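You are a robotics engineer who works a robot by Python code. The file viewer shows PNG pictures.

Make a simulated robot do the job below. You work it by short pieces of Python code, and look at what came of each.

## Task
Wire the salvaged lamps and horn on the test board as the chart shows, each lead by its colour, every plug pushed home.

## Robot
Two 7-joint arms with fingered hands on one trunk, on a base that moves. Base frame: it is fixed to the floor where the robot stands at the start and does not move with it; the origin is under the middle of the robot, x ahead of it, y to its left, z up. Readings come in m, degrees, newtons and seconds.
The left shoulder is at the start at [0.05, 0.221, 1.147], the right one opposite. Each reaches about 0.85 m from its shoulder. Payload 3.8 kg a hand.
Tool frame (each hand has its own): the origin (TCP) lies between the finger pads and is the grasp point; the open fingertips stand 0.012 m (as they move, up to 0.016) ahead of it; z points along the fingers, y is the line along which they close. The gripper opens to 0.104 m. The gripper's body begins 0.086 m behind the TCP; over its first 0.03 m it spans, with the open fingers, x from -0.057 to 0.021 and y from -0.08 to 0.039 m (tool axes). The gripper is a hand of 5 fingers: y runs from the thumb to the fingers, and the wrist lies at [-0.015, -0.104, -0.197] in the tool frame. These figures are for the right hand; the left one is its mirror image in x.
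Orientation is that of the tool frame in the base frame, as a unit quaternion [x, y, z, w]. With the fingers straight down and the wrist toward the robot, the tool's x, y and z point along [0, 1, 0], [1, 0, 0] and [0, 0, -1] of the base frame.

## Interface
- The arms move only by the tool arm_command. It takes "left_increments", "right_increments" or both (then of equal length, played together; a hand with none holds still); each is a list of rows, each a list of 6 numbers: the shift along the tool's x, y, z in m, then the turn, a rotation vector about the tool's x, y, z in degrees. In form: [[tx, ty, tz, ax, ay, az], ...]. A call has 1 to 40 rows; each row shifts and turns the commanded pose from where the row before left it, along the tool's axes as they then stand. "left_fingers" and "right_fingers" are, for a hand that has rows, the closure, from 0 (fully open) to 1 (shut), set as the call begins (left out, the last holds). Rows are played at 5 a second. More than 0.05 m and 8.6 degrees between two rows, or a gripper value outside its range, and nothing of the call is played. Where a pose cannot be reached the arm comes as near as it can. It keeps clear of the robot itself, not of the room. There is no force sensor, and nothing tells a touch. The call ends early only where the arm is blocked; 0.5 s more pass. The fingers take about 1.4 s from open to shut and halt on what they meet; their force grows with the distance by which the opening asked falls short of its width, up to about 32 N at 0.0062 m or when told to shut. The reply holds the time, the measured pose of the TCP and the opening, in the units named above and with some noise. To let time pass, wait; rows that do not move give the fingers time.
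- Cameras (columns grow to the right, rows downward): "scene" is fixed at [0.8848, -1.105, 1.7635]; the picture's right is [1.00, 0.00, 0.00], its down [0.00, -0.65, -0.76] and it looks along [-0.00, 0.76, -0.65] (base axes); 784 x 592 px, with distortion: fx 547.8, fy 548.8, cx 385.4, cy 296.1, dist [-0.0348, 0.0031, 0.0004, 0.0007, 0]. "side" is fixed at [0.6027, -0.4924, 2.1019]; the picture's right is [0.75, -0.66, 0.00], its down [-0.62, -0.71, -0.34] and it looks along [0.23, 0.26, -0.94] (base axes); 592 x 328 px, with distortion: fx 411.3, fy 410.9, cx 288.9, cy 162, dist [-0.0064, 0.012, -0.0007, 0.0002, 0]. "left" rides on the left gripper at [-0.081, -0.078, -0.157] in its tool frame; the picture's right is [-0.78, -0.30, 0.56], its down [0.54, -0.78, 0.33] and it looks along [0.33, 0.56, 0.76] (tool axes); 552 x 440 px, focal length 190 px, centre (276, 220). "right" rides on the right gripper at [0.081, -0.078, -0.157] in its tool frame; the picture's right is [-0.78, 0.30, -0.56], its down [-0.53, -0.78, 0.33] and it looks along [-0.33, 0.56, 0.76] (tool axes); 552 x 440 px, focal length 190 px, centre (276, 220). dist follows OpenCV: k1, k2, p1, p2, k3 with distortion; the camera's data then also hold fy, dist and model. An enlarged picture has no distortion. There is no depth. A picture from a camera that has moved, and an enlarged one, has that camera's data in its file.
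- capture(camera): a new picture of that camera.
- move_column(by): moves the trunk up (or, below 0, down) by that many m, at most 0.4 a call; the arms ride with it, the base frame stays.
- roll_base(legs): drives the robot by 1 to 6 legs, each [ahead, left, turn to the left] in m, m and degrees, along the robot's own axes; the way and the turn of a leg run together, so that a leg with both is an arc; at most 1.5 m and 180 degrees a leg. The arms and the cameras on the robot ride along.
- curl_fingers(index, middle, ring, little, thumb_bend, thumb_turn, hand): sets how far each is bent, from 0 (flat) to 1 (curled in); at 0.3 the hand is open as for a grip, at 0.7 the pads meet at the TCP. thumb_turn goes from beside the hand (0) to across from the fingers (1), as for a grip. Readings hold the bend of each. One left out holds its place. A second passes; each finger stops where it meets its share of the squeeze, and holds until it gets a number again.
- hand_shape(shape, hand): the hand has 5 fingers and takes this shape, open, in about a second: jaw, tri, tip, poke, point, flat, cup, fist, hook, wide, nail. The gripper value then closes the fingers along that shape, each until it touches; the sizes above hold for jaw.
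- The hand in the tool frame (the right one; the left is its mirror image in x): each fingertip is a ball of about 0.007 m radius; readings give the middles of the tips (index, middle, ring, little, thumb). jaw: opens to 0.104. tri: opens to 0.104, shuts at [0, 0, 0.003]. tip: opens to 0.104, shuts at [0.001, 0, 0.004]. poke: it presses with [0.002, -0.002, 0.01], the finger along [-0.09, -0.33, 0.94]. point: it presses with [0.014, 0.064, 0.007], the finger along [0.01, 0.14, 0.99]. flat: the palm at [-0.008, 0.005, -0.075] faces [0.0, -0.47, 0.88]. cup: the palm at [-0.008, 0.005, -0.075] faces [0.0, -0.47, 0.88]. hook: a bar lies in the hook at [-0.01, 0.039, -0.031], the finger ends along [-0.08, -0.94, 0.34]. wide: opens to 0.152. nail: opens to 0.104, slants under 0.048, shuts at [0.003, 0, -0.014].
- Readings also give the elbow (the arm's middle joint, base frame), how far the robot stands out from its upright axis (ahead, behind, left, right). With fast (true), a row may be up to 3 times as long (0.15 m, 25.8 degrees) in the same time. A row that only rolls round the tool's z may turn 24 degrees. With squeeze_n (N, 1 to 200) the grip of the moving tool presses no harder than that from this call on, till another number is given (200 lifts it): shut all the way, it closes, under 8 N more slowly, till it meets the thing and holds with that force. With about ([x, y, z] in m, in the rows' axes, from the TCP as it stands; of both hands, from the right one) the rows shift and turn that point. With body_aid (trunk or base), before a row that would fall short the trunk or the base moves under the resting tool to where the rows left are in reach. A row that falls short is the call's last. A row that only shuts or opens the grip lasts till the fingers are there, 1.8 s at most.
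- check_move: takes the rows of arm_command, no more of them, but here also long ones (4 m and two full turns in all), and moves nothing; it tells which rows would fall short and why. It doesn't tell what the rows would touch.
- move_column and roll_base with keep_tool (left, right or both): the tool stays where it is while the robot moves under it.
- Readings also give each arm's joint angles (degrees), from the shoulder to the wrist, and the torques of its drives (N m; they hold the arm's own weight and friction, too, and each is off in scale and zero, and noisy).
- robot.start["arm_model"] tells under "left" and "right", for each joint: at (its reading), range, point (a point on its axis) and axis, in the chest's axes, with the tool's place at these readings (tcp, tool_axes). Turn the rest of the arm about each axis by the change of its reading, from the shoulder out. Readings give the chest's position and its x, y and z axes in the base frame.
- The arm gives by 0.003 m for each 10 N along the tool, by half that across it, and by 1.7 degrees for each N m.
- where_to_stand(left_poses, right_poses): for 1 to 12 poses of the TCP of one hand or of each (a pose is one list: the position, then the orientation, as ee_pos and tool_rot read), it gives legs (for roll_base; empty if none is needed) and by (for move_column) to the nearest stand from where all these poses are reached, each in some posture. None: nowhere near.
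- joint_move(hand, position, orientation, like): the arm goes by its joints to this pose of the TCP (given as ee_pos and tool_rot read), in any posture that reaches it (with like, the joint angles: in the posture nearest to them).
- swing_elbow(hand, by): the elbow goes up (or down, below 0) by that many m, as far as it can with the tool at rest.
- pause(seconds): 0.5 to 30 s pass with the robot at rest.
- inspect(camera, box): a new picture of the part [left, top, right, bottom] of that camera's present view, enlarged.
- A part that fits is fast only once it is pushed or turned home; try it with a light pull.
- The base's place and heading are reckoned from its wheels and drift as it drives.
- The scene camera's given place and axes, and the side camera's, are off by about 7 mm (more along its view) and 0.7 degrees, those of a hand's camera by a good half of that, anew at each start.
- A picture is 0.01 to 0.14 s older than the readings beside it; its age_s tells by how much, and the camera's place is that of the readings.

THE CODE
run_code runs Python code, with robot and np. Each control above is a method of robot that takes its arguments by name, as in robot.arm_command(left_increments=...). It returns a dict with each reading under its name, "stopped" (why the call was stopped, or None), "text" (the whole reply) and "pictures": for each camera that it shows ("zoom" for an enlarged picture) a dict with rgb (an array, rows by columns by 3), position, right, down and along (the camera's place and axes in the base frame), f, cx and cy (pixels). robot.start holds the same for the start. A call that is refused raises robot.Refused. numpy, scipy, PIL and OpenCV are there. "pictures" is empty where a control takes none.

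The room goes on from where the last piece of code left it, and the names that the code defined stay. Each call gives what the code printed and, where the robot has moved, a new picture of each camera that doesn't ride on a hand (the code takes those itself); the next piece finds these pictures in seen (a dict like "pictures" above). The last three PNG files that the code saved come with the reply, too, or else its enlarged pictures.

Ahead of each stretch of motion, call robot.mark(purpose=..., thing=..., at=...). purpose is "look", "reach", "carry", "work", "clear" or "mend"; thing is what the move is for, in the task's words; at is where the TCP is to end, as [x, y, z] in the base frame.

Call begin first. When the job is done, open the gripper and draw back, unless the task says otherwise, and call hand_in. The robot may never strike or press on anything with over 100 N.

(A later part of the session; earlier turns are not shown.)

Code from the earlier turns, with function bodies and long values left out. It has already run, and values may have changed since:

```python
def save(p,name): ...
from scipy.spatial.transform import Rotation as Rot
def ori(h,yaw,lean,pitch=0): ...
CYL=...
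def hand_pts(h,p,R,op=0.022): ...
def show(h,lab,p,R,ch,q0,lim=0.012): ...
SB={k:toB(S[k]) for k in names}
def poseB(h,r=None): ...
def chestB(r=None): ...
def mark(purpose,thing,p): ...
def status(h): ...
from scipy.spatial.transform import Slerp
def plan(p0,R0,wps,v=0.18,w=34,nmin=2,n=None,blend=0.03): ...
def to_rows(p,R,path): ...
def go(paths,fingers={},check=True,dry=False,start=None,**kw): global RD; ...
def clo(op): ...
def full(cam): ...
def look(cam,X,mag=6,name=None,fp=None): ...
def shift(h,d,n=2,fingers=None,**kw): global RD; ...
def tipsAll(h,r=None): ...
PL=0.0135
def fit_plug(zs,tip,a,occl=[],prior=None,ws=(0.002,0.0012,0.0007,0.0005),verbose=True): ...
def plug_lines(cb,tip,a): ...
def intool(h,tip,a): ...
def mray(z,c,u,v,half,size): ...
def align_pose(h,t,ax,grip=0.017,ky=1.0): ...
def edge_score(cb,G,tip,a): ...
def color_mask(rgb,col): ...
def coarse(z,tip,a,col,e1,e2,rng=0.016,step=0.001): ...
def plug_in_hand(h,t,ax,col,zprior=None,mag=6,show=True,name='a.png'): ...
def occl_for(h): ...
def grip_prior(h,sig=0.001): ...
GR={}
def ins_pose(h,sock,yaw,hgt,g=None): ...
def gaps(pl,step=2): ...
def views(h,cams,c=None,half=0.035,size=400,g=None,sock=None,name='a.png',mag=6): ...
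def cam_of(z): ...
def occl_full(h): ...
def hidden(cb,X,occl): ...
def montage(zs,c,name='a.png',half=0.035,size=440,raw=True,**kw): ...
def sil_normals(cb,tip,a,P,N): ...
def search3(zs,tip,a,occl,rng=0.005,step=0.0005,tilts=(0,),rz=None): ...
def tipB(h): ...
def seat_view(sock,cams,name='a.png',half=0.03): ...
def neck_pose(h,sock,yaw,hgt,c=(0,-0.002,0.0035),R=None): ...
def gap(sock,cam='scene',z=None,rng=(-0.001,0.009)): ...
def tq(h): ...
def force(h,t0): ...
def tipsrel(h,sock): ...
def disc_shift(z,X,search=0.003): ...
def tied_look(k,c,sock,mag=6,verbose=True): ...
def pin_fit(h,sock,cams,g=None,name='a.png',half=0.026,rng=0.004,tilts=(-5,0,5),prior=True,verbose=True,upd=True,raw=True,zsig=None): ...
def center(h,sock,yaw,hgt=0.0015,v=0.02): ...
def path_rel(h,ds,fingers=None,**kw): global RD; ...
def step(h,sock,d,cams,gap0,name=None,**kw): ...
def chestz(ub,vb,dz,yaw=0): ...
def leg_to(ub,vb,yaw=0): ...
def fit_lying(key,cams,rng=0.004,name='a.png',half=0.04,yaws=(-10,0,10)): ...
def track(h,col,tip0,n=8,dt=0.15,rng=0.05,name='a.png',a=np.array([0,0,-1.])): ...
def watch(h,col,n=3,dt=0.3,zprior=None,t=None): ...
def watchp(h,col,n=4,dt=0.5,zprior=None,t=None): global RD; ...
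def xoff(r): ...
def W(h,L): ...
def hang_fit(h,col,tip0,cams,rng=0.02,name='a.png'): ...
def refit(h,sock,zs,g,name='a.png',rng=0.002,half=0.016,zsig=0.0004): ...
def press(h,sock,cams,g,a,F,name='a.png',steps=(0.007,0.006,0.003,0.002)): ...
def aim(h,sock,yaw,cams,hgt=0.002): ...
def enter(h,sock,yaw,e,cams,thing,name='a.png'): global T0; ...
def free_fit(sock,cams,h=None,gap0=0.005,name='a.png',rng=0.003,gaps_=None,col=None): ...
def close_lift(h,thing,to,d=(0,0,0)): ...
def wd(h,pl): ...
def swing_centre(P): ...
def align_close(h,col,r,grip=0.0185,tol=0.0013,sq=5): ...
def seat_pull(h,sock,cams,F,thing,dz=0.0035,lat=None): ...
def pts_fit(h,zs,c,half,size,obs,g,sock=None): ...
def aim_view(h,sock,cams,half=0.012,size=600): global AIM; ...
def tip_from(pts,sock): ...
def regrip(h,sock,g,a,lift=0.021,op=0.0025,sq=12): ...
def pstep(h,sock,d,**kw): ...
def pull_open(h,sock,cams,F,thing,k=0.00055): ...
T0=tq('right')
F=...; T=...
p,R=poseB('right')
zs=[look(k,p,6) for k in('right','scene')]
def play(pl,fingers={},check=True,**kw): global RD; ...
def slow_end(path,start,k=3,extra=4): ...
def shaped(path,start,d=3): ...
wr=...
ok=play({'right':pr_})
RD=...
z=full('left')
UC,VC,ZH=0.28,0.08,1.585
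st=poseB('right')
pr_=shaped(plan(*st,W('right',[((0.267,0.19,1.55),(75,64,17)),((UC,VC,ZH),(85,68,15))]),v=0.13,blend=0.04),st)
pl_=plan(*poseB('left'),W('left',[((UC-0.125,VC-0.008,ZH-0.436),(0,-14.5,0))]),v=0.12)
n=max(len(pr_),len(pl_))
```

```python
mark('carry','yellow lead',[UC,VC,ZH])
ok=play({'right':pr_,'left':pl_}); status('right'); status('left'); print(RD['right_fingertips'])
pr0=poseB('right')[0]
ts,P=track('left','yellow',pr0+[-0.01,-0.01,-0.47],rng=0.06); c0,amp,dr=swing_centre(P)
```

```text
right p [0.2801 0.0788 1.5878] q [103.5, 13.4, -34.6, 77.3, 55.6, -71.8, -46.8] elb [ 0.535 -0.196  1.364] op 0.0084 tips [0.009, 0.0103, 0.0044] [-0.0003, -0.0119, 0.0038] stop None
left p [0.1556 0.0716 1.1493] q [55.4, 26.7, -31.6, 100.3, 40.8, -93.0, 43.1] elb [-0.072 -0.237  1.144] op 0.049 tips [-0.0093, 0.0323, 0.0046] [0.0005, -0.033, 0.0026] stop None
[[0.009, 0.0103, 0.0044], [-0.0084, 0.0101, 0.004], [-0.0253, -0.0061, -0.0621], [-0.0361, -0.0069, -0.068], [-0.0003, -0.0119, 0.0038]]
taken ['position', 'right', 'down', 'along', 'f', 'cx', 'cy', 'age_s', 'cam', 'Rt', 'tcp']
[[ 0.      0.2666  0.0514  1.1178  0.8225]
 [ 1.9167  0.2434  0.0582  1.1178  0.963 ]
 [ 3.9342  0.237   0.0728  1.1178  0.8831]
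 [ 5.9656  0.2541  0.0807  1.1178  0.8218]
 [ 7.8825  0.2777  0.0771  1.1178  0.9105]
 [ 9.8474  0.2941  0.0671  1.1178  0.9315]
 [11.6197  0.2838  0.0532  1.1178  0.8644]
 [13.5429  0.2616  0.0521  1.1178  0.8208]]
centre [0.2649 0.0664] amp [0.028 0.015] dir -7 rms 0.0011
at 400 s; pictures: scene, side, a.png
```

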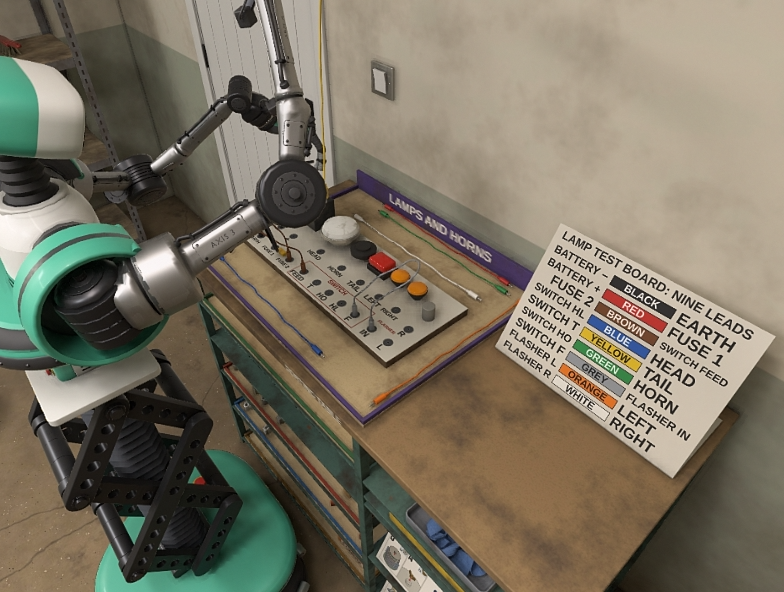

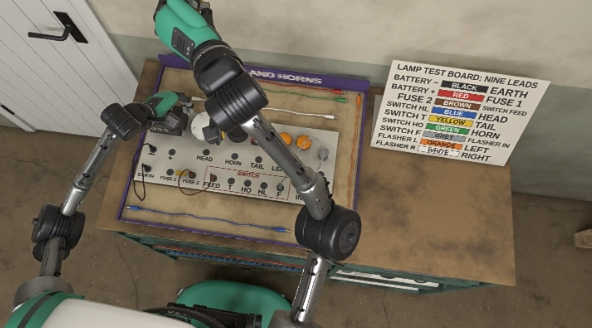

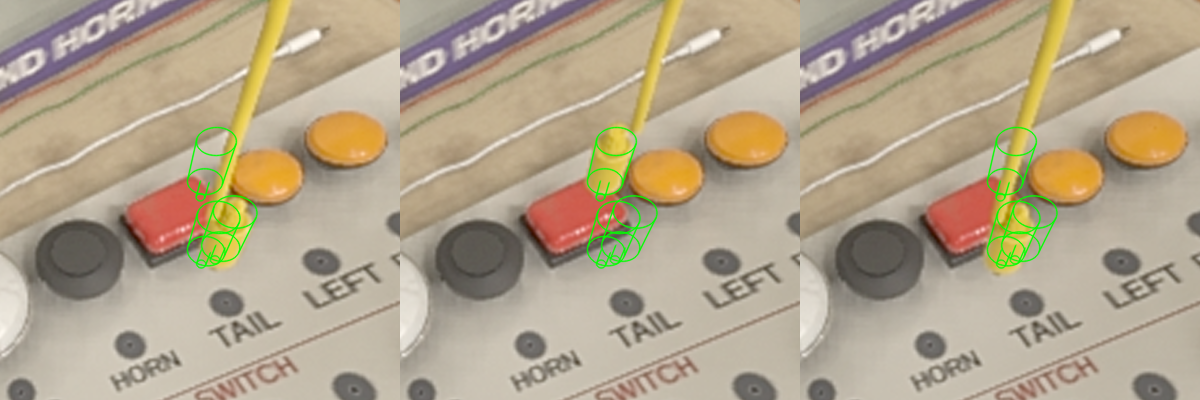

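```python
def settle(h,col,zprior,nmax=5):
    global RD
    last=None
    for i in range(nmax):
        RD=robot.pause(seconds=0.7 if i else 0.5)
        r=plug_in_hand(h,np.array([0,0,0.034]),poseB(h)[1].T@np.array([0,0,-1.]),col,zprior=zprior)
        if last is not None and np.linalg.norm((r[2]-last[2])[:2])<0.0006: break
        last=r
    return r
def catch(h,col,c0,ztip,thing,yaw=0,v=0.05):
    global RD
    s=1 if h=='right' else -1
    Rc_=ori(h,yaw,-14); pc=np.r_[c0,ztip+0.0355]+Rc_@[s*0.004,-0.002,0]*[1,1,0]
    mark('reach',thing,pc); mid=pc-Rc_[:,0]*[1,1,0]*s*0.045
    ok=go({h:[(mid,Rc_),(pc,Rc_)]},v=v,w=20,blend=0.02)
    if not ok: return None
    RD=robot.pause(seconds=0.8)
    shift(h,[0,0,0],n=1,fingers=clo(0.026)); RD=robot.pause(seconds=2.0); status(h)
    return settle(h,col,ztip)
r=catch('left','yellow',c0,pr0[2]-0.47,'yellow lead, left plug')
```

```text
left p [0.2678 0.0626 1.1549] q [60.9, 13.0, -40.7, 95.5, 32.1, -95.4, 52.1] elb [-0.006 -0.209  1.153] op 0.0271 tips [-0.0083, 0.0199, 0.0045] [0.0004, -0.0203, 0.0015] stop None
fit n [40] inl 1.00
coarse 1.00 left tip [ 7.2  4.  35.2] axis [0.218 0.039 0.975] tilt 12.8 at tips xy [0.2 2.7] grip from front 19.0 | board tip [0.2693 0.0667 1.1189] axis [ 0.023  0.041 -0.999]
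fit n [40] inl 1.00
coarse 0.99 left tip [ 7.3  3.6 35.4] axis [0.227 0.039 0.973] tilt 13.3 at tips xy [-0.1  2.3] grip from front 19.2 | board tip [0.2692 0.0663 1.1188] axis [ 0.014  0.041 -0.999]
at 409 s; pictures: scene, side, a.png
```

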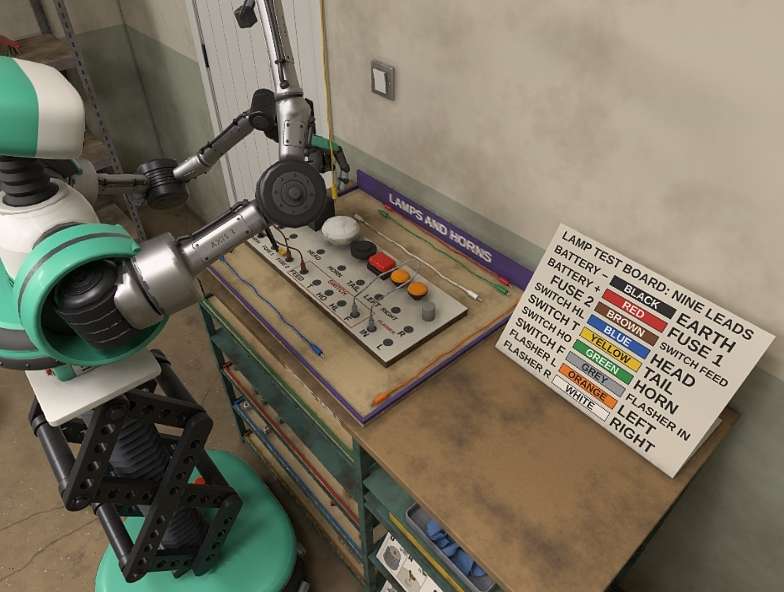

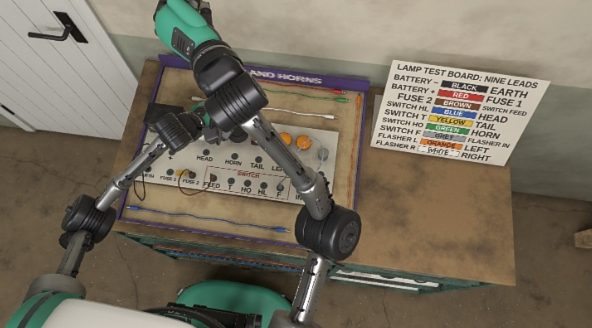

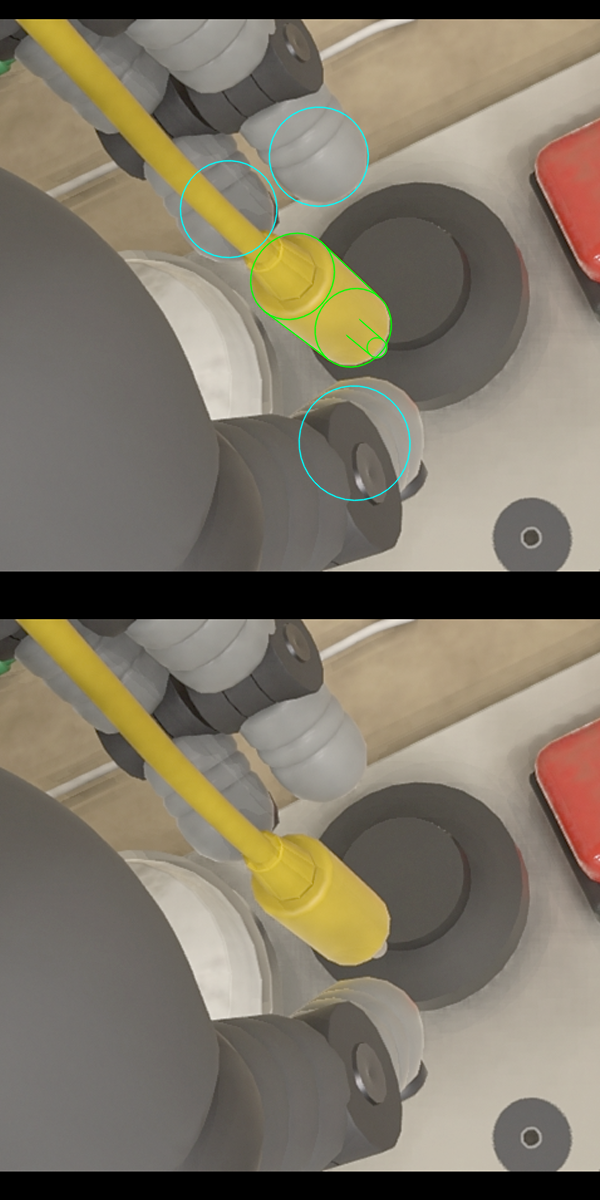

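```python
XT={'left':-0.0018,'right':0.0}
def align_close(h,col,r,grip=0.0185,tol=0.0011,sq=6,op=0.0035):
    tip,a,t,ax=r
    for it in range(3):
        ex=xoff((tip,a,t,ax))-XT[h]; gz=(t[2]-0.0035)/ax[2]-PL
        if abs(ex)<tol and abs(gz-grip)<0.002: break
        p2,R2=align_pose(h,t-np.array([XT[h],0,0]),ax,grip=grip,ky=0.0)
        p,R=poseB(h); rv=Rot.from_matrix(R.T@R2).as_rotvec(degrees=True); d=R.T@(p2-p); n=3
        globals()['RD']=robot.arm_command(**{h+'_increments':[[float(v) for v in np.r_[d,rv]/n]]*n})
        tip,a,t,ax=plug_in_hand(h,t-np.array([ex,0,0]),ax,col,zprior=tip[2],name='b.png')
    else:
        if abs(xoff((tip,a,t,ax))-XT[h])>0.0018: print('not centred'); return False
    shift(h,[0,0,0],n=1,fingers=clo(op),squeeze_n=sq)
    if RD[h+'_fingertips'][0][1]-RD[h+'_fingertips'][4][1]>0.025: shift(h,[0,0,0],n=1)
    print(RD[h+'_opening'],RD[h+'_fingertips']); s=1 if h=='right' else -1
    F=np.array(RD[h+'_fingertips']); cy=F[4,1]+0.0115; GR[h]=(np.array([-s*0.003,cy-0.0015,t[2]+0.0008]),np.array([-s*0.08,-0.06,0.995]))
    p,R=poseB(h); T=tipsAll(h); montage([look(h,p,6)],p,half=0.035,size=450,plugs=[tipB(h)],balls=[T[0],T[1],T[4]]); return True
ok=align_close('left','yellow',r)
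def swap_paths(lo,hi,u,v,zh):
    """lo: the hand that is low now and goes up; hi: the hand that comes down; (u,v): where the plug is to hang"""
    s=1 if lo=='left' else -1; pl0=poseB(lo)[0]; ph0=poseB(hi)[0]; zm=(pl0[2]+zh)/2; um=(pl0[0]+u)/2; vm=(pl0[1]+v)/2
    a=W(lo,[((um-s*0.11,vm+0.01,zm-0.13),(-s*5,0,0)),((um-s*0.152,vm+0.025,zm),(-s*35,30,10)),((um-s*0.10,v+0.04,zm+0.13),(-s*65,58,15)),((u+s*0.010,v+0.052,zh),(-s*85,72,15))])
    b=W(hi,[((um+s*0.125,vm+0.015,zm+0.15),(s*50,45,10)),((um+s*0.195,vm+0.035,zm),(s*20,10,0)),((um+s*0.135,v+0.02,zm-0.125),(s*3,-30,0)),((u+s*0.004,v,zh-0.384),(0,-58,0))])
    return {lo:a,hi:b}
wp=swap_paths('left','right',0.275,0.065,1.535)
pl=go(wp,v=0.16,w=34,blend=0.06,dry=True); gaps(pl,2)
```

```text
fit n [39] inl 1.00
coarse 1.00 left tip [ 8.7  3.8 33.1] axis [0.234 0.049 0.971] tilt 13.8 at tips xy [1.6 2.3] grip from front 17.0 | board tip [0.2651 0.0672 1.1187] axis [-0.004  0.05  -0.999]
fit n [38] inl 0.95
coarse 1.00 left tip [ 3.2  4.5 35.7] axis [0.181 0.037 0.983] tilt 10.7 at tips xy [-2.8  3.3] grip from front 19.3 | board tip [0.267  0.0686 1.1197] axis [ 0.017  0.04  -0.999]
0.0052 [[-0.0076, 0.008, 0.004], [0.009, 0.0071, 0.0041], [0.0248, -0.0074, -0.0579], [0.0362, -0.008, -0.0646], [0.0006, -0.0116, 0.003]]
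CHECK 25 every row is in reach
left 
0.43/0.181 0.39/0.174 0.37/0.168 0.35/0.151 0.33/0.128 0.32/0.132 0.34/0.161 0.32/0.176 0.32/0.174 0.34/0.184 0.34/0.182 0.37/0.184 0.39/0.185 0.39/0.185
at 414 s; pictures: scene, side, b.png, a.png
```

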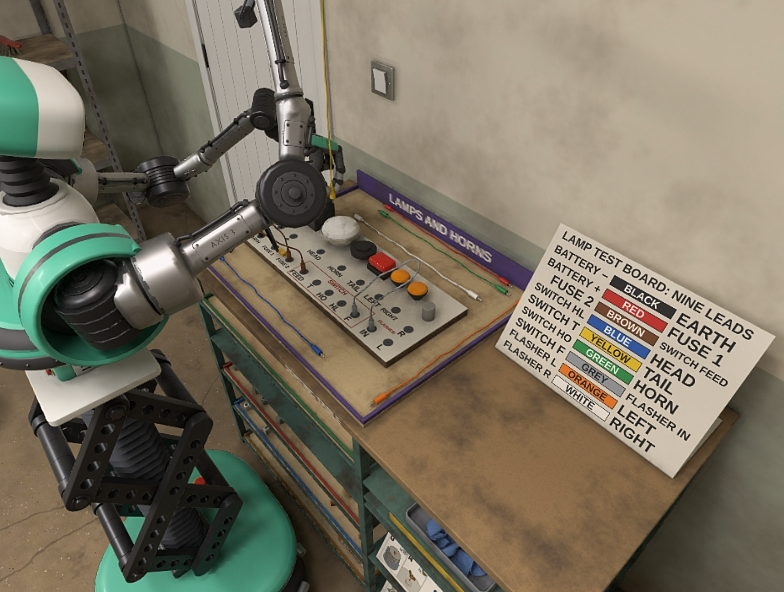

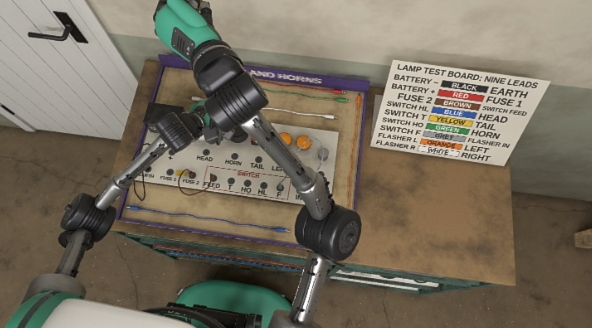

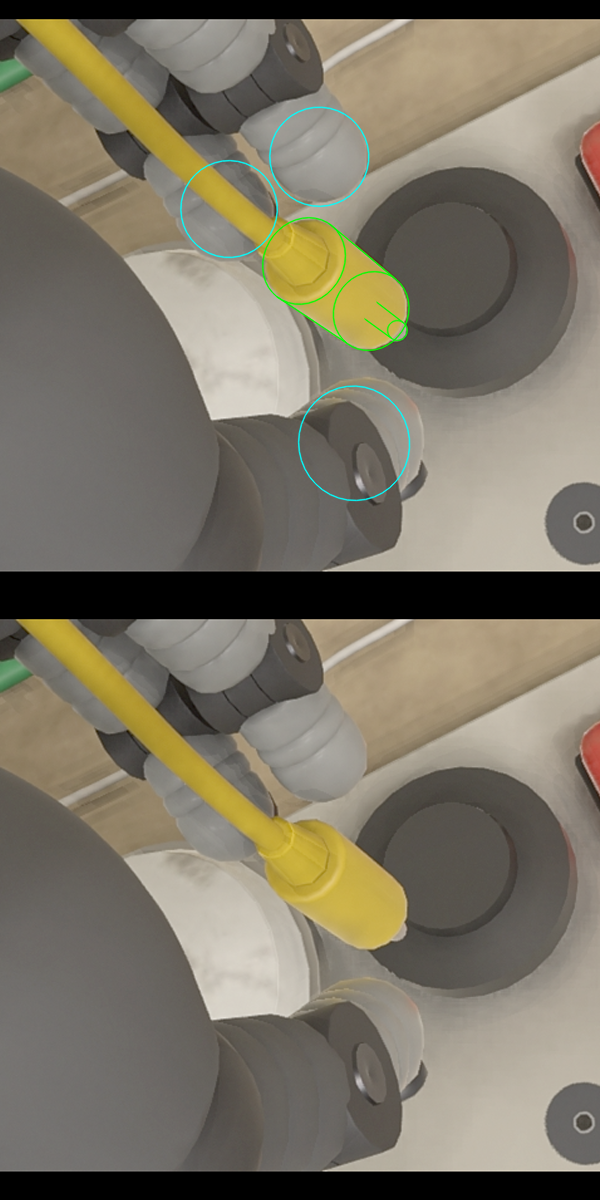

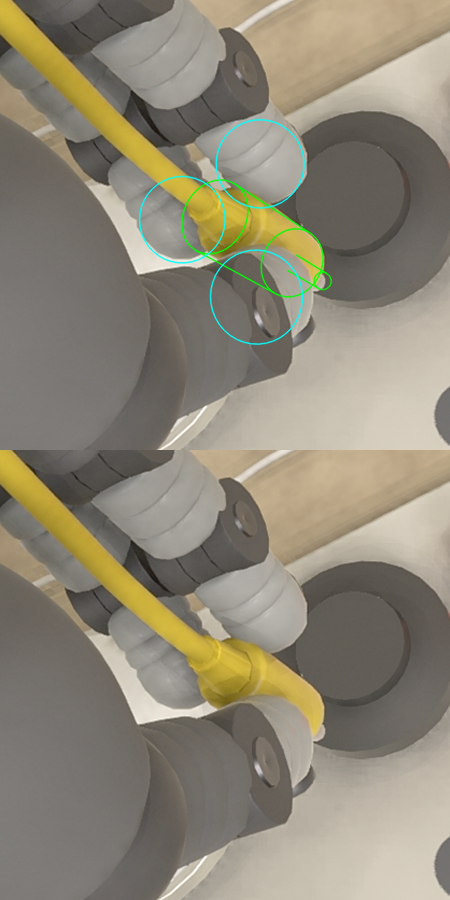

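```python
mark('carry','yellow lead (let its first plug hang for a pin-down grip)',wp['left'][-1][0])
ok=go(wp,v=0.16,w=34,blend=0.06)
status('left');status('right'); print(RD['right_fingertips'],RD['left_fingertips'])
p,R=poseB('right'); zs=[look(k,p,4 if k=='right' else 6) for k in('right','side','scene')]
montage(zs,p,name='a.png',half=0.06,size=460,raw=False)
```

```text
left p [0.2858 0.116  1.5333] q [97.4, 13.0, -41.6, 80.0, 48.9, -61.5, -44.0] elb [-0.005 -0.185  1.331] op 0.0032 tips [-0.0089, 0.0082, 0.0047] [0.0004, -0.0132, 0.0033] stop None
right p [0.2773 0.062  1.1503] q [34.3, 15.4, -16.5, 103.6, 51.2, -67.7, 49.7] elb [ 0.552 -0.295  1.056] op 0.0068 tips [0.0092, 0.011, 0.004] [0.0001, -0.0104, 0.0024] stop None
[[0.0092, 0.011, 0.004], [-0.0098, 0.0111, 0.0045], [-0.0253, -0.0061, -0.0621], [-0.0361, -0.0069, -0.068], [0.0001, -0.0104, 0.0024]] [[-0.0089, 0.0082, 0.0047], [0.009, 0.0071, 0.0041], [0.0248, -0.006, -0.0571], [0.0365, -0.007, -0.0636], [0.0004, -0.0132, 0.0033]]
at 419 s; pictures: scene, side, a.png
```

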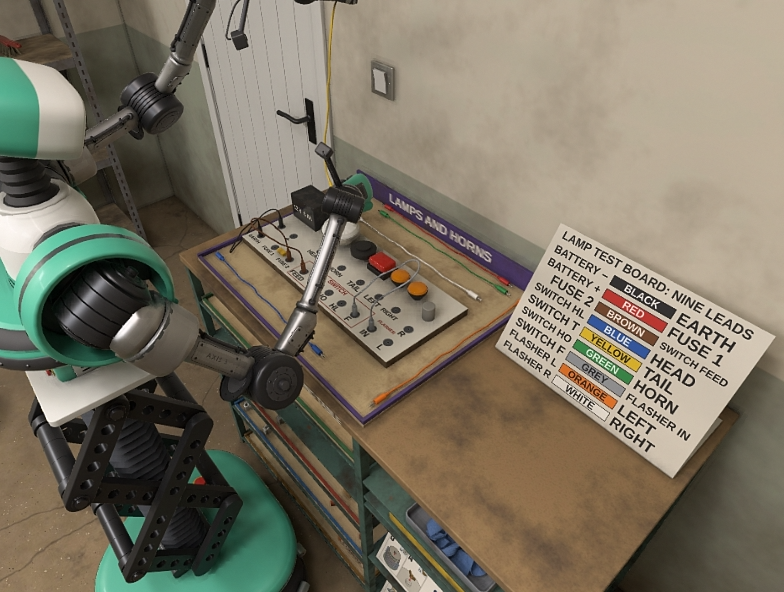

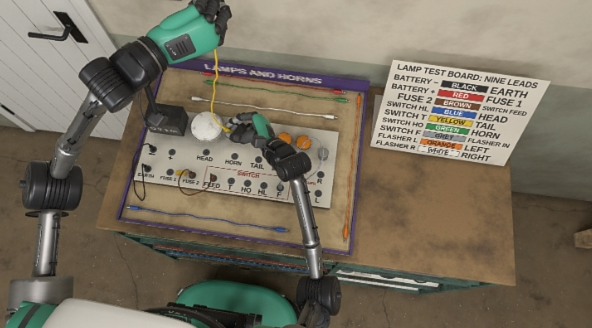

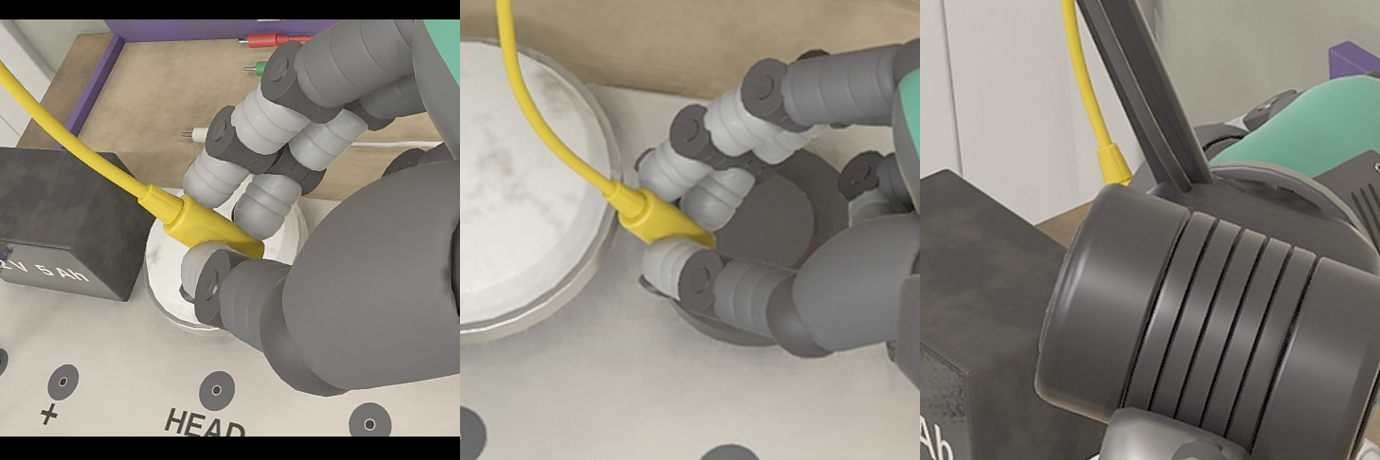

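```python
def rehang(h,col,thing):
    global RD
    o_='left' if h=='right' else 'right'; s=1 if h=='right' else -1; ph=poseB(o_)[0]
    Rr=ori(h,0,-14); pg=ph+[-s*0.019,-0.056,-0.425+0.0355]
    mark('reach',thing,pg); p,R=poseB(h)
    ok=go({h:[((p+pg)/2+[s*0.003,0,0],ori(h,0,-36)),(pg,Rr)]},fingers={h:clo(0.026)},v=0.03,w=25)
    status(h); RD=robot.pause(seconds=2)
    return settle(h,col,None)
r=rehang('right','yellow','yellow lead, first plug (hanging)')
```

```text
right p [0.2668 0.0627 1.1442] q [58.7, 13.4, -39.5, 96.4, 31.2, -94.8, 50.6] elb [ 0.534 -0.217  1.143] op 0.0252 tips [0.008, 0.0202, 0.0045] [-0.0011, -0.0205, 0.0041] stop None
fit n [36] inl 0.95
coarse 0.93 right tip [-10.3   0.3  36.5] axis [-0.28  0.01  0.96] tilt 16.3 at tips xy [-0.7 -0. ] grip from front 20.9 | board tip [0.2681 0.0631 1.1062] axis [ 0.04   0.011 -0.999]
fit n [40] inl 0.89
coarse 0.91 right tip [-5.2 -3.3 34.3] axis [-0.194 -0.146  0.97 ] tilt 14.0 at tips xy [1.  1.3] grip from front 18.3 | board tip [0.2637 0.0595 1.1096] axis [-0.046 -0.145 -0.988]
fit n [33] inl 0.95
coarse 0.94 right tip [-7.5 -3.3 34.9] axis [-0.197 -0.162  0.967] tilt 14.8 at tips xy [-1.2  2. ] grip from front 18.9 | board tip [0.2658 0.0595 1.1085] axis [-0.043 -0.162 -0.986]
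fit n [30] inl 0.91
coarse 0.92 right tip [-5.4 -5.3 34.2] axis [-0.162 -0.231  0.959] tilt 16.4 at tips xy [-0.3  2.1] grip from front 18.5 | board tip [0.2639 0.0575 1.1097] axis [-0.074 -0.231 -0.97 ]
fit n [36] inl 1.00
coarse 0.92 right tip [-9.3  0.6 39.3] axis [-0.271  0.018  0.962] tilt 15.7 at tips xy [ 0.8 -0.1] grip from front 23.7 | board tip [0.2664 0.0633 1.1037] axis [ 0.03   0.018 -0.999]
at 433 s; pictures: scene, side, a.png
```

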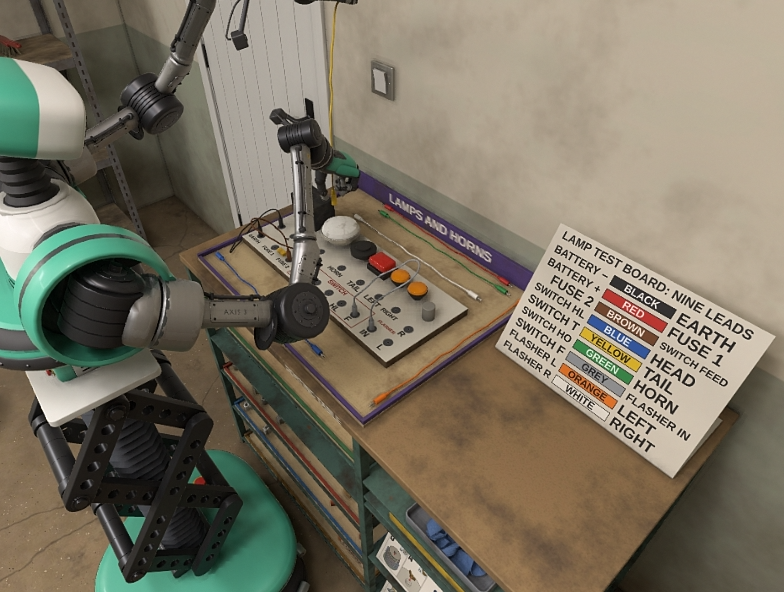

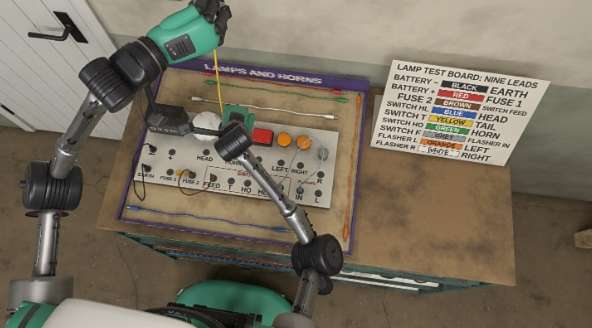

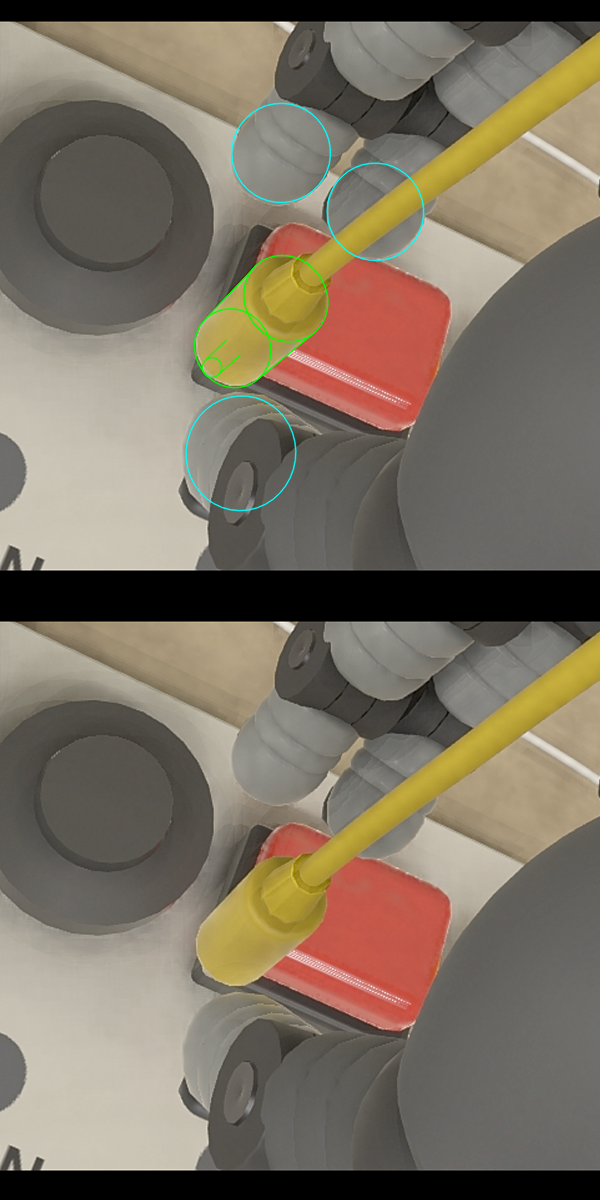

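```python
def plug_in_hand(h,t,ax,col,zprior=None,mag=6,show=True,name='a.png'):
    p,R=poseB(h); z=look(h,p,mag); T=tipsAll(h); OC=[np.r_[T[0],.0068],np.r_[T[1],.0068],np.r_[T[4],.008]]
    tip,a=p+R@t,R@ax
    if zprior: tip=tip+a*(zprior-tip[2])/a[2]
    tip,sc=coarse(z,tip,a,col,np.array([1.,0,0]),np.array([0,1.,0])); cp=cam_of(z)['position']
    OC=[o for o in OC if np.linalg.norm(o[:3]-cp)<np.linalg.norm(tip-a*0.03-cp)]
    a0=np.array([0,0,-1.]); 
    def pr(t,a): return np.r_[[(t[2]-zprior)/0.0015] if zprior else [],(a-a0)[:2]/0.02]
    tip,a=fit_plug([z],tip,a,occl=OC,prior=pr,ws=(0.002,0.0012,0.0007,0.0005,0.0005))
    if show: montage([z],p,name=name,plugs=[(tip,a)],balls=[T[0],T[1],T[4]],half=0.035,size=450)
    print('coarse %.2f'%sc,end=' '); return (tip,a)+intool(h,tip,a)
r=plug_in_hand('right',np.array([-0.008,0,0.037]),r[3],'yellow')
zs=[look('scene',r[0]+[0,0,0.02],6)]; montage(zs,r[0]+[0,0,0.02],name='b.png',half=0.04,size=500,plugs=[r[:2]],balls=list(np.array(tipsAll('right'))[[0,1,4]]),raw=False)
```

```text
fit n [35] inl 0.98
coarse 0.94 right tip [-9.5  0.3 40.3] axis [-0.266  0.004  0.964] tilt 15.4 at tips xy [0.6 0.2] grip from front 24.6 | board tip [0.2664 0.0631 1.1028] axis [ 0.025  0.004 -1.   ]
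at 437 s; pictures: a.png, b.png
```

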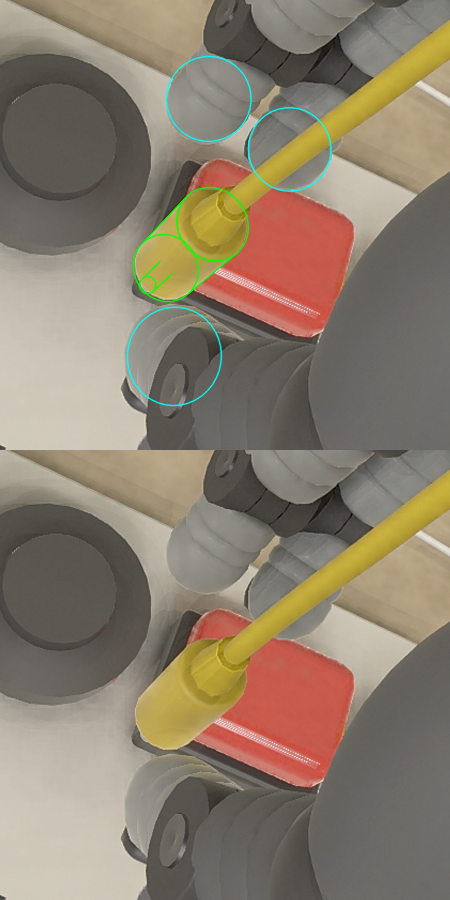

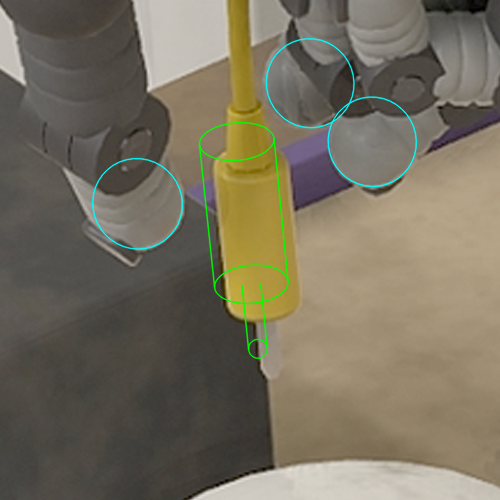

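```python
tip=r[0]-[0,0,0.0015]; r=(tip,r[1])+intool('right',tip,r[1])
ok=align_close('right','yellow',r)
```

```text
right tip [-9.9  0.3 41.7] axis [-0.266  0.004  0.964] tilt 15.4 at tips xy [0.6 0.2] grip from front 26.2 | board tip [0.2664 0.0631 1.1013] axis [ 0.025  0.004 -1.   ]
fit n [40] inl 1.00
coarse 0.95 right tip [-6.3  2.2 35.1] axis [-0.258  0.022  0.966] tilt 15.0 at tips xy [2.1 1.5] grip from front 19.2 | board tip [0.2635 0.0642 1.1004] axis [ 0.029  0.022 -0.999]
fit n [40] inl 1.00
coarse 0.96 right tip [-7.5  1.5 34.9] axis [-0.27   0.017  0.963] tilt 15.7 at tips xy [1.3 1. ] grip from front 19.1 | board tip [0.2628 0.0655 1.0998] axis [ 0.025  0.017 -1.   ]
fit n [37] inl 0.98
coarse 0.95 right tip [-9.7  1.6 33.6] axis [-0.286  0.016  0.958] tilt 16.7 at tips xy [-0.7  1.1] grip from front 17.9 | board tip [0.2635 0.0635 1.0994] axis [ 0.03   0.013 -0.999]
0.0071 [[0.0076, 0.0073, 0.0041], [-0.0082, 0.0099, 0.0037], [-0.025, -0.0067, -0.0614], [-0.036, -0.007, -0.0672], [-0.0003, -0.0112, 0.0019]]
at 448 s; pictures: scene, side, b.png, a.png
```

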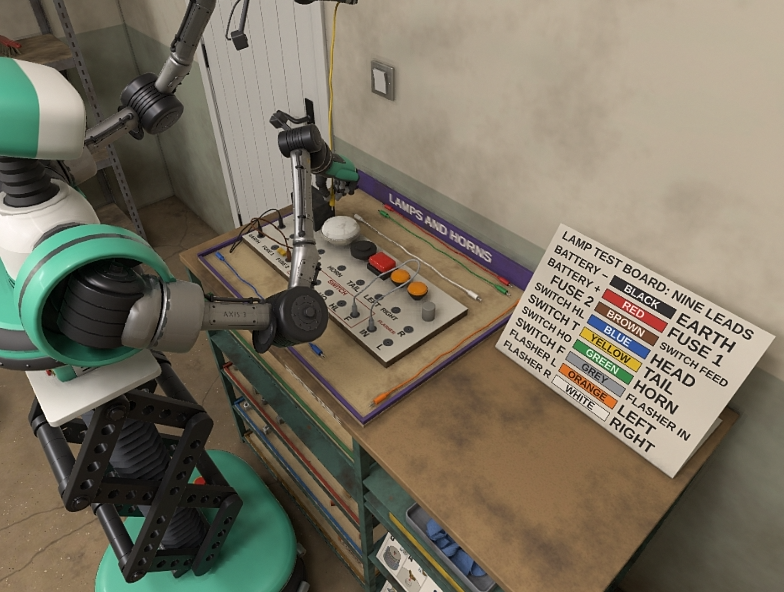

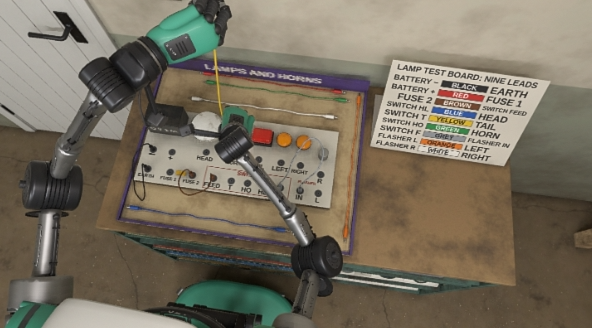

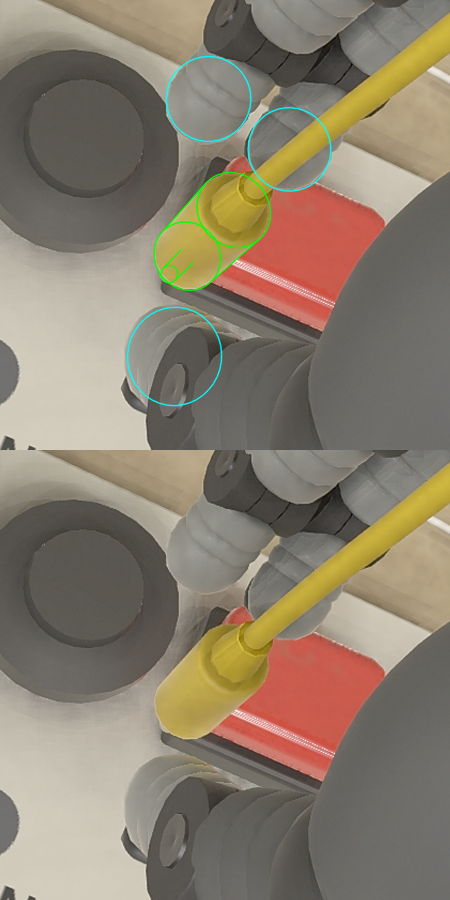

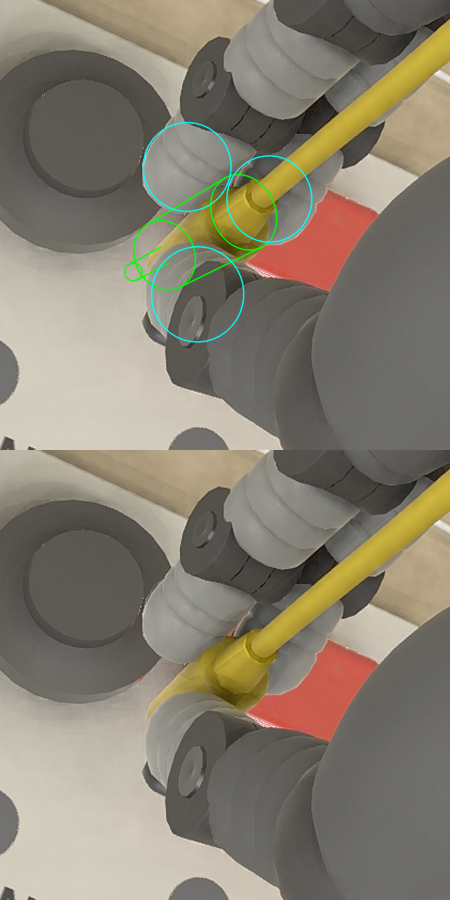

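```python
XT['right']=0.0005
CYL['greyloop']=(0.49,0.08,0.045,1.06)
ph,Rh=ins_pose('left','T',15,0.013)
wl=W('left',[((0.20,0.08,1.42),(-50,48,10)),((0.20,0.03,1.22),(-10,15,3))])+[(ph+[-0.005,0.003,0.09],Rh),(ph,Rh)]
wr=W('right',[((0.39,0.06,1.16),(0,-17,0)),((0.49,0.045,1.14),(0,-23,0)),((0.52,0.04,1.125),(0,-25,0))])
pl=go({'left':wl,'right':wr},v=0.17,w=34,blend=0.05,dry=True); gaps(pl,2)
ch=chestB(); q=np.array(RD['left_joint angles'])
for p,R in pl['left'][::5]+[pl['left'][-1]]: q=show('left','',p,R,ch,q,lim=0.03)
```

```text
CHECK 23 every row is in reach
left 
0.40/0.119 0.37/0.116 0.33/0.113 0.30/0.107 0.26/0.085 0.24/0.064 0.23/0.054 0.23/0.057 0.24/0.080 0.26/0.120 0.29/0.156 0.31/0.159 0.31/0.159 
left  [100.  17. -47.  81.  52. -59. -40.] err 0.000 elb [-0.02 -0.19  1.34] []
left  [109.  28. -66.  92.  54. -77.  -6.] err 0.000 elb [-0.07 -0.21  1.37] []
left  [119.  31. -91. 100.  65. -82.  37.] err 0.000 elb [-0.08 -0.23  1.4 ] []
left  [109.  30. -99. 107.  63. -83.  78.] err 0.000 elb [-0.08 -0.21  1.36] []
left  [ 82.  26. -97. 105.  38. -84. 103.] err 0.000 elb [-0.06 -0.2   1.23] [(4, 'wrist', 'brownloop'), (8, 'palm', 'brownloop')]
left  [ 76.  25. -94. 104.  32. -84. 102.] err 0.000 elb [-0.05 -0.2   1.2 ] [(-6, 'wrist', 'brownloop'), (6, 'fore', 'brownloop'), (8, 'palm', 'brownloop')]
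at 451 s; pictures: scene, side
```

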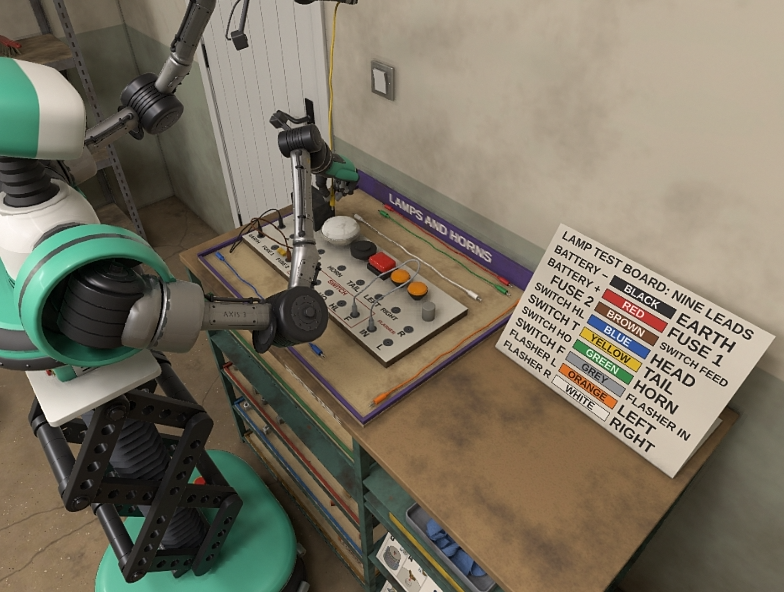

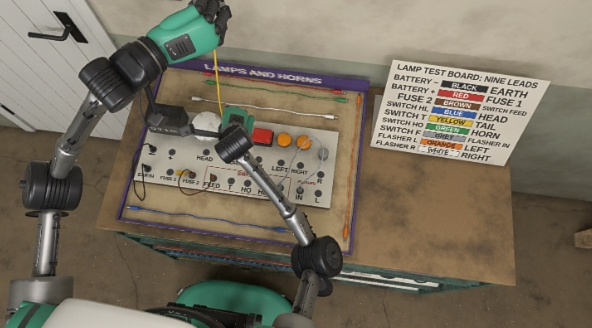

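```python
def both(wp,vs,ws={},blend=0.05,delay={}):
    pl={h:[poseB(h)]*delay.get(h,0)+plan(*poseB(h),wp[h],v=vs[h],w=ws.get(h,34),blend=blend) for h in wp}
    n=max(len(v) for v in pl.values()); pl={h:v+[v[-1]]*(n-len(v)) for h,v in pl.items()}; return pl
def mingap(pl):
    m=1; dmax=0
    for (a,Ra),(b,Rb) in zip(pl['left'],pl['right']):
        A=np.vstack(list(hand_pts('left',a,Ra).values())); B=np.vstack(list(hand_pts('right',b,Rb).values()))
        m=min(m,(np.linalg.norm(A[:,None,:3]-B[None,:,:3],axis=2)-A[:,None,3]-B[None,:,3]).min())
    print('min gap %.3f'%m,'dist',[round(float(np.linalg.norm(a[0]-b[0])),2) for a,b in zip(pl['left'],pl['right'])][::2]); return m
pl=both({'left':wl,'right':wr},{'left':0.17,'right':0.11})
if mingap(pl)>0.07:
    mark('carry','yellow lead, plug to T',ph)
    ok=play(pl); status('left');status('right'); print(RD['left_fingertips'],RD['right_fingertips'])
    tip,a,zs=pin_fit('left','T',['left','right','scene'],rng=0.005,tilts=(-8,-4,0,4,8))
    z=full('right'); save(z,'b.png')
```

```text
min gap 0.115 dist [0.4, 0.37, 0.33, 0.32, 0.31, 0.31, 0.33, 0.31, 0.29, 0.28, 0.3, 0.31]
left p [ 0.2589 -0.002   0.9668] q [42.1, 17.1, -58.7, 103.8, 5.6, -94.8, 73.8] elb [-0.02  -0.273  1.073] op 0.0035 tips [-0.0089, 0.0082, 0.0047] [-0.0001, -0.0135, 0.0024] stop None
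right p [0.5208 0.0405 1.1259] q [34.0, 40.5, -4.8, 104.3, 58.5, -85.9, 27.8] elb [ 0.672 -0.327  1.106] op 0.0071 tips [0.0096, 0.0067, 0.0034] [-0.0003, -0.0112, 0.0019] stop None
[[-0.0089, 0.0082, 0.0047], [0.009, 0.0071, 0.0041], [0.0248, -0.006, -0.0571], [0.0365, -0.007, -0.0636], [-0.0001, -0.0135, 0.0024]] [[0.0096, 0.0067, 0.0034], [-0.0086, 0.0101, 0.0034], [-0.0253, -0.005, -0.0617], [-0.0357, -0.0061, -0.0687], [-0.0003, -0.0112, 0.0019]]
left [ 0.8 -0.4] 74; right [-0.4  1.8] 90; fit n [13, 15, 14] inl 0.90
left tip [ 9.  -2.  39.7] axis [ 0.227 -0.086  0.97 ] tilt 14.0 at tips xy [0.6 1.2] grip from front 23.8 | board tip [ 0.253  -0.0032  0.9265] axis [-0.141 -0.066 -0.988]
  pin - socket (mm) [-6.06 -3.09 11.84] lean (u,v) [8.1 3.8]
at 456 s; pictures: scene, side, a.png, b.png
```

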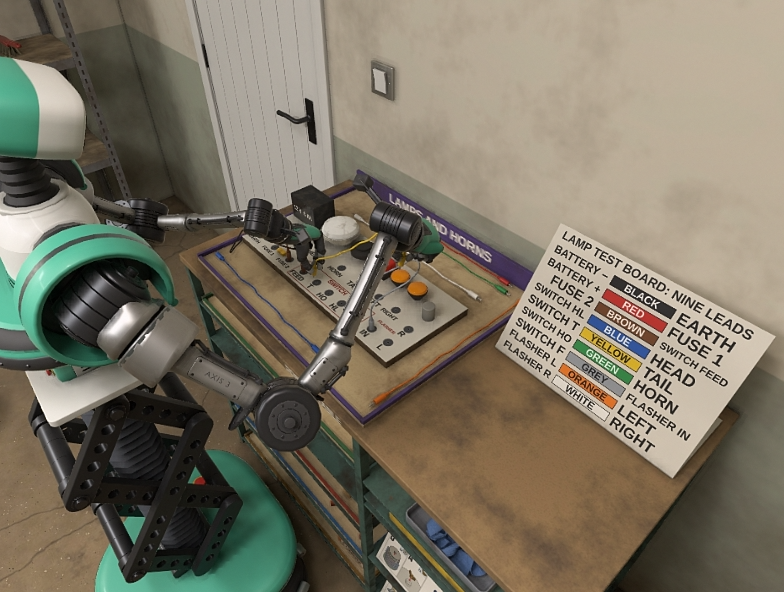

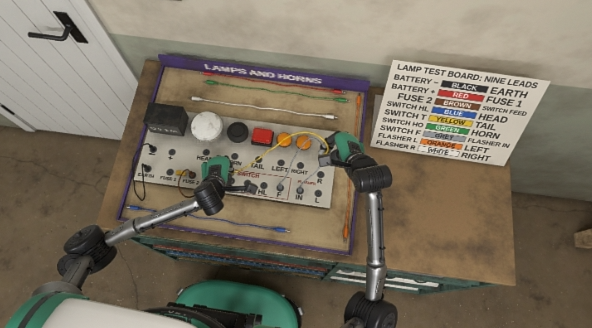

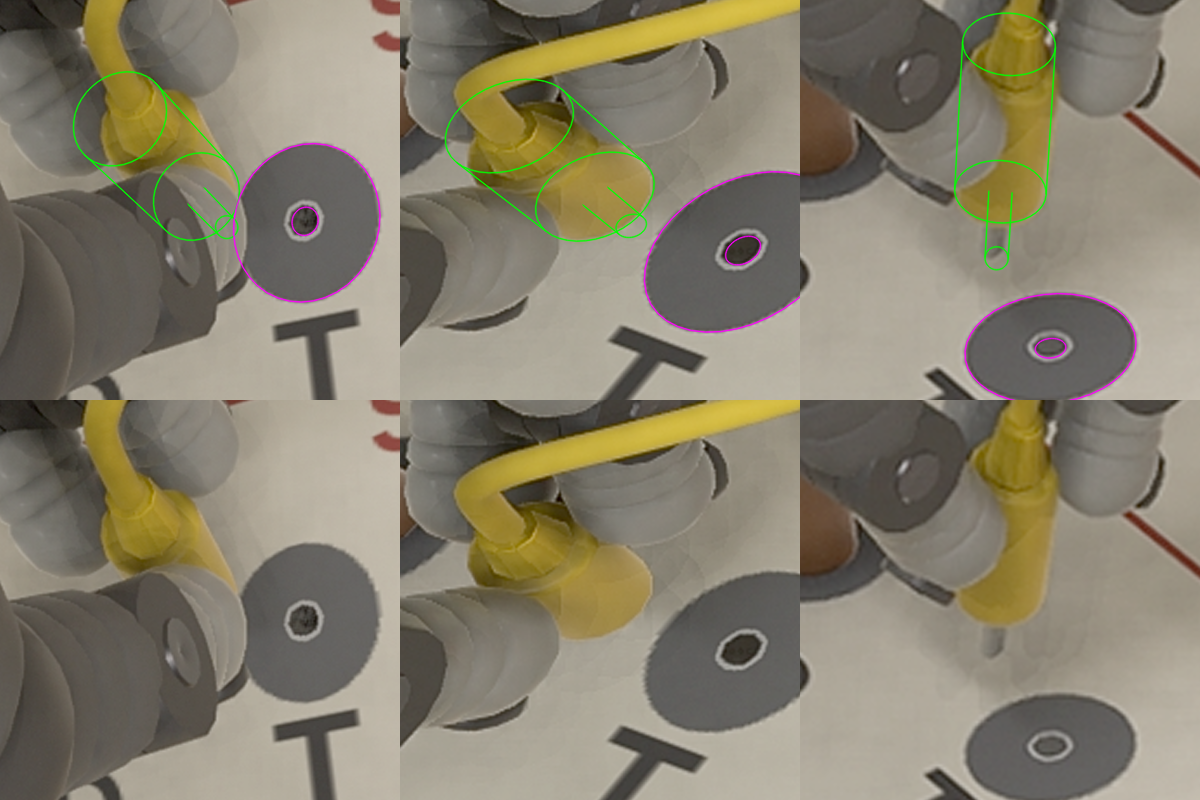

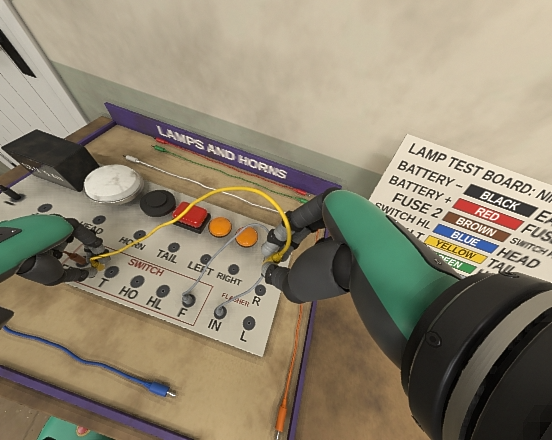

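```python
import inspect as _ins
h='left'; sock='T'; cams=['left','right','scene','side']
p,R=poseB(h); tip,a=tipB(h); cz=(tip-a*0.014)*0.7+SB[sock]*0.3
zsY=[tied_look(k,cz,sock,6 if k!=h else 5,True) for k in cams]
cY=SB[sock]+[0,0,0.028]
montage(zsY[:3],cY,half=0.035,size=460,plugs=[(tip,a)],socks=[SB[sock]])
print(cY,[cam_of(z)['position'].round(3) for z in zsY])
```

```text
left [ 0.8 -0.4] 74; right [-0.4  1.8] 90; [ 0.2591 -0.0001  0.9426] [array([ 0.347, -0.073,  1.125]), array([ 0.512, -0.033,  1.302]), array([ 1.145, -0.531,  1.771]), array([ 0.489, -0.344,  2.103])]
at 456 s; pictures: a.png
```

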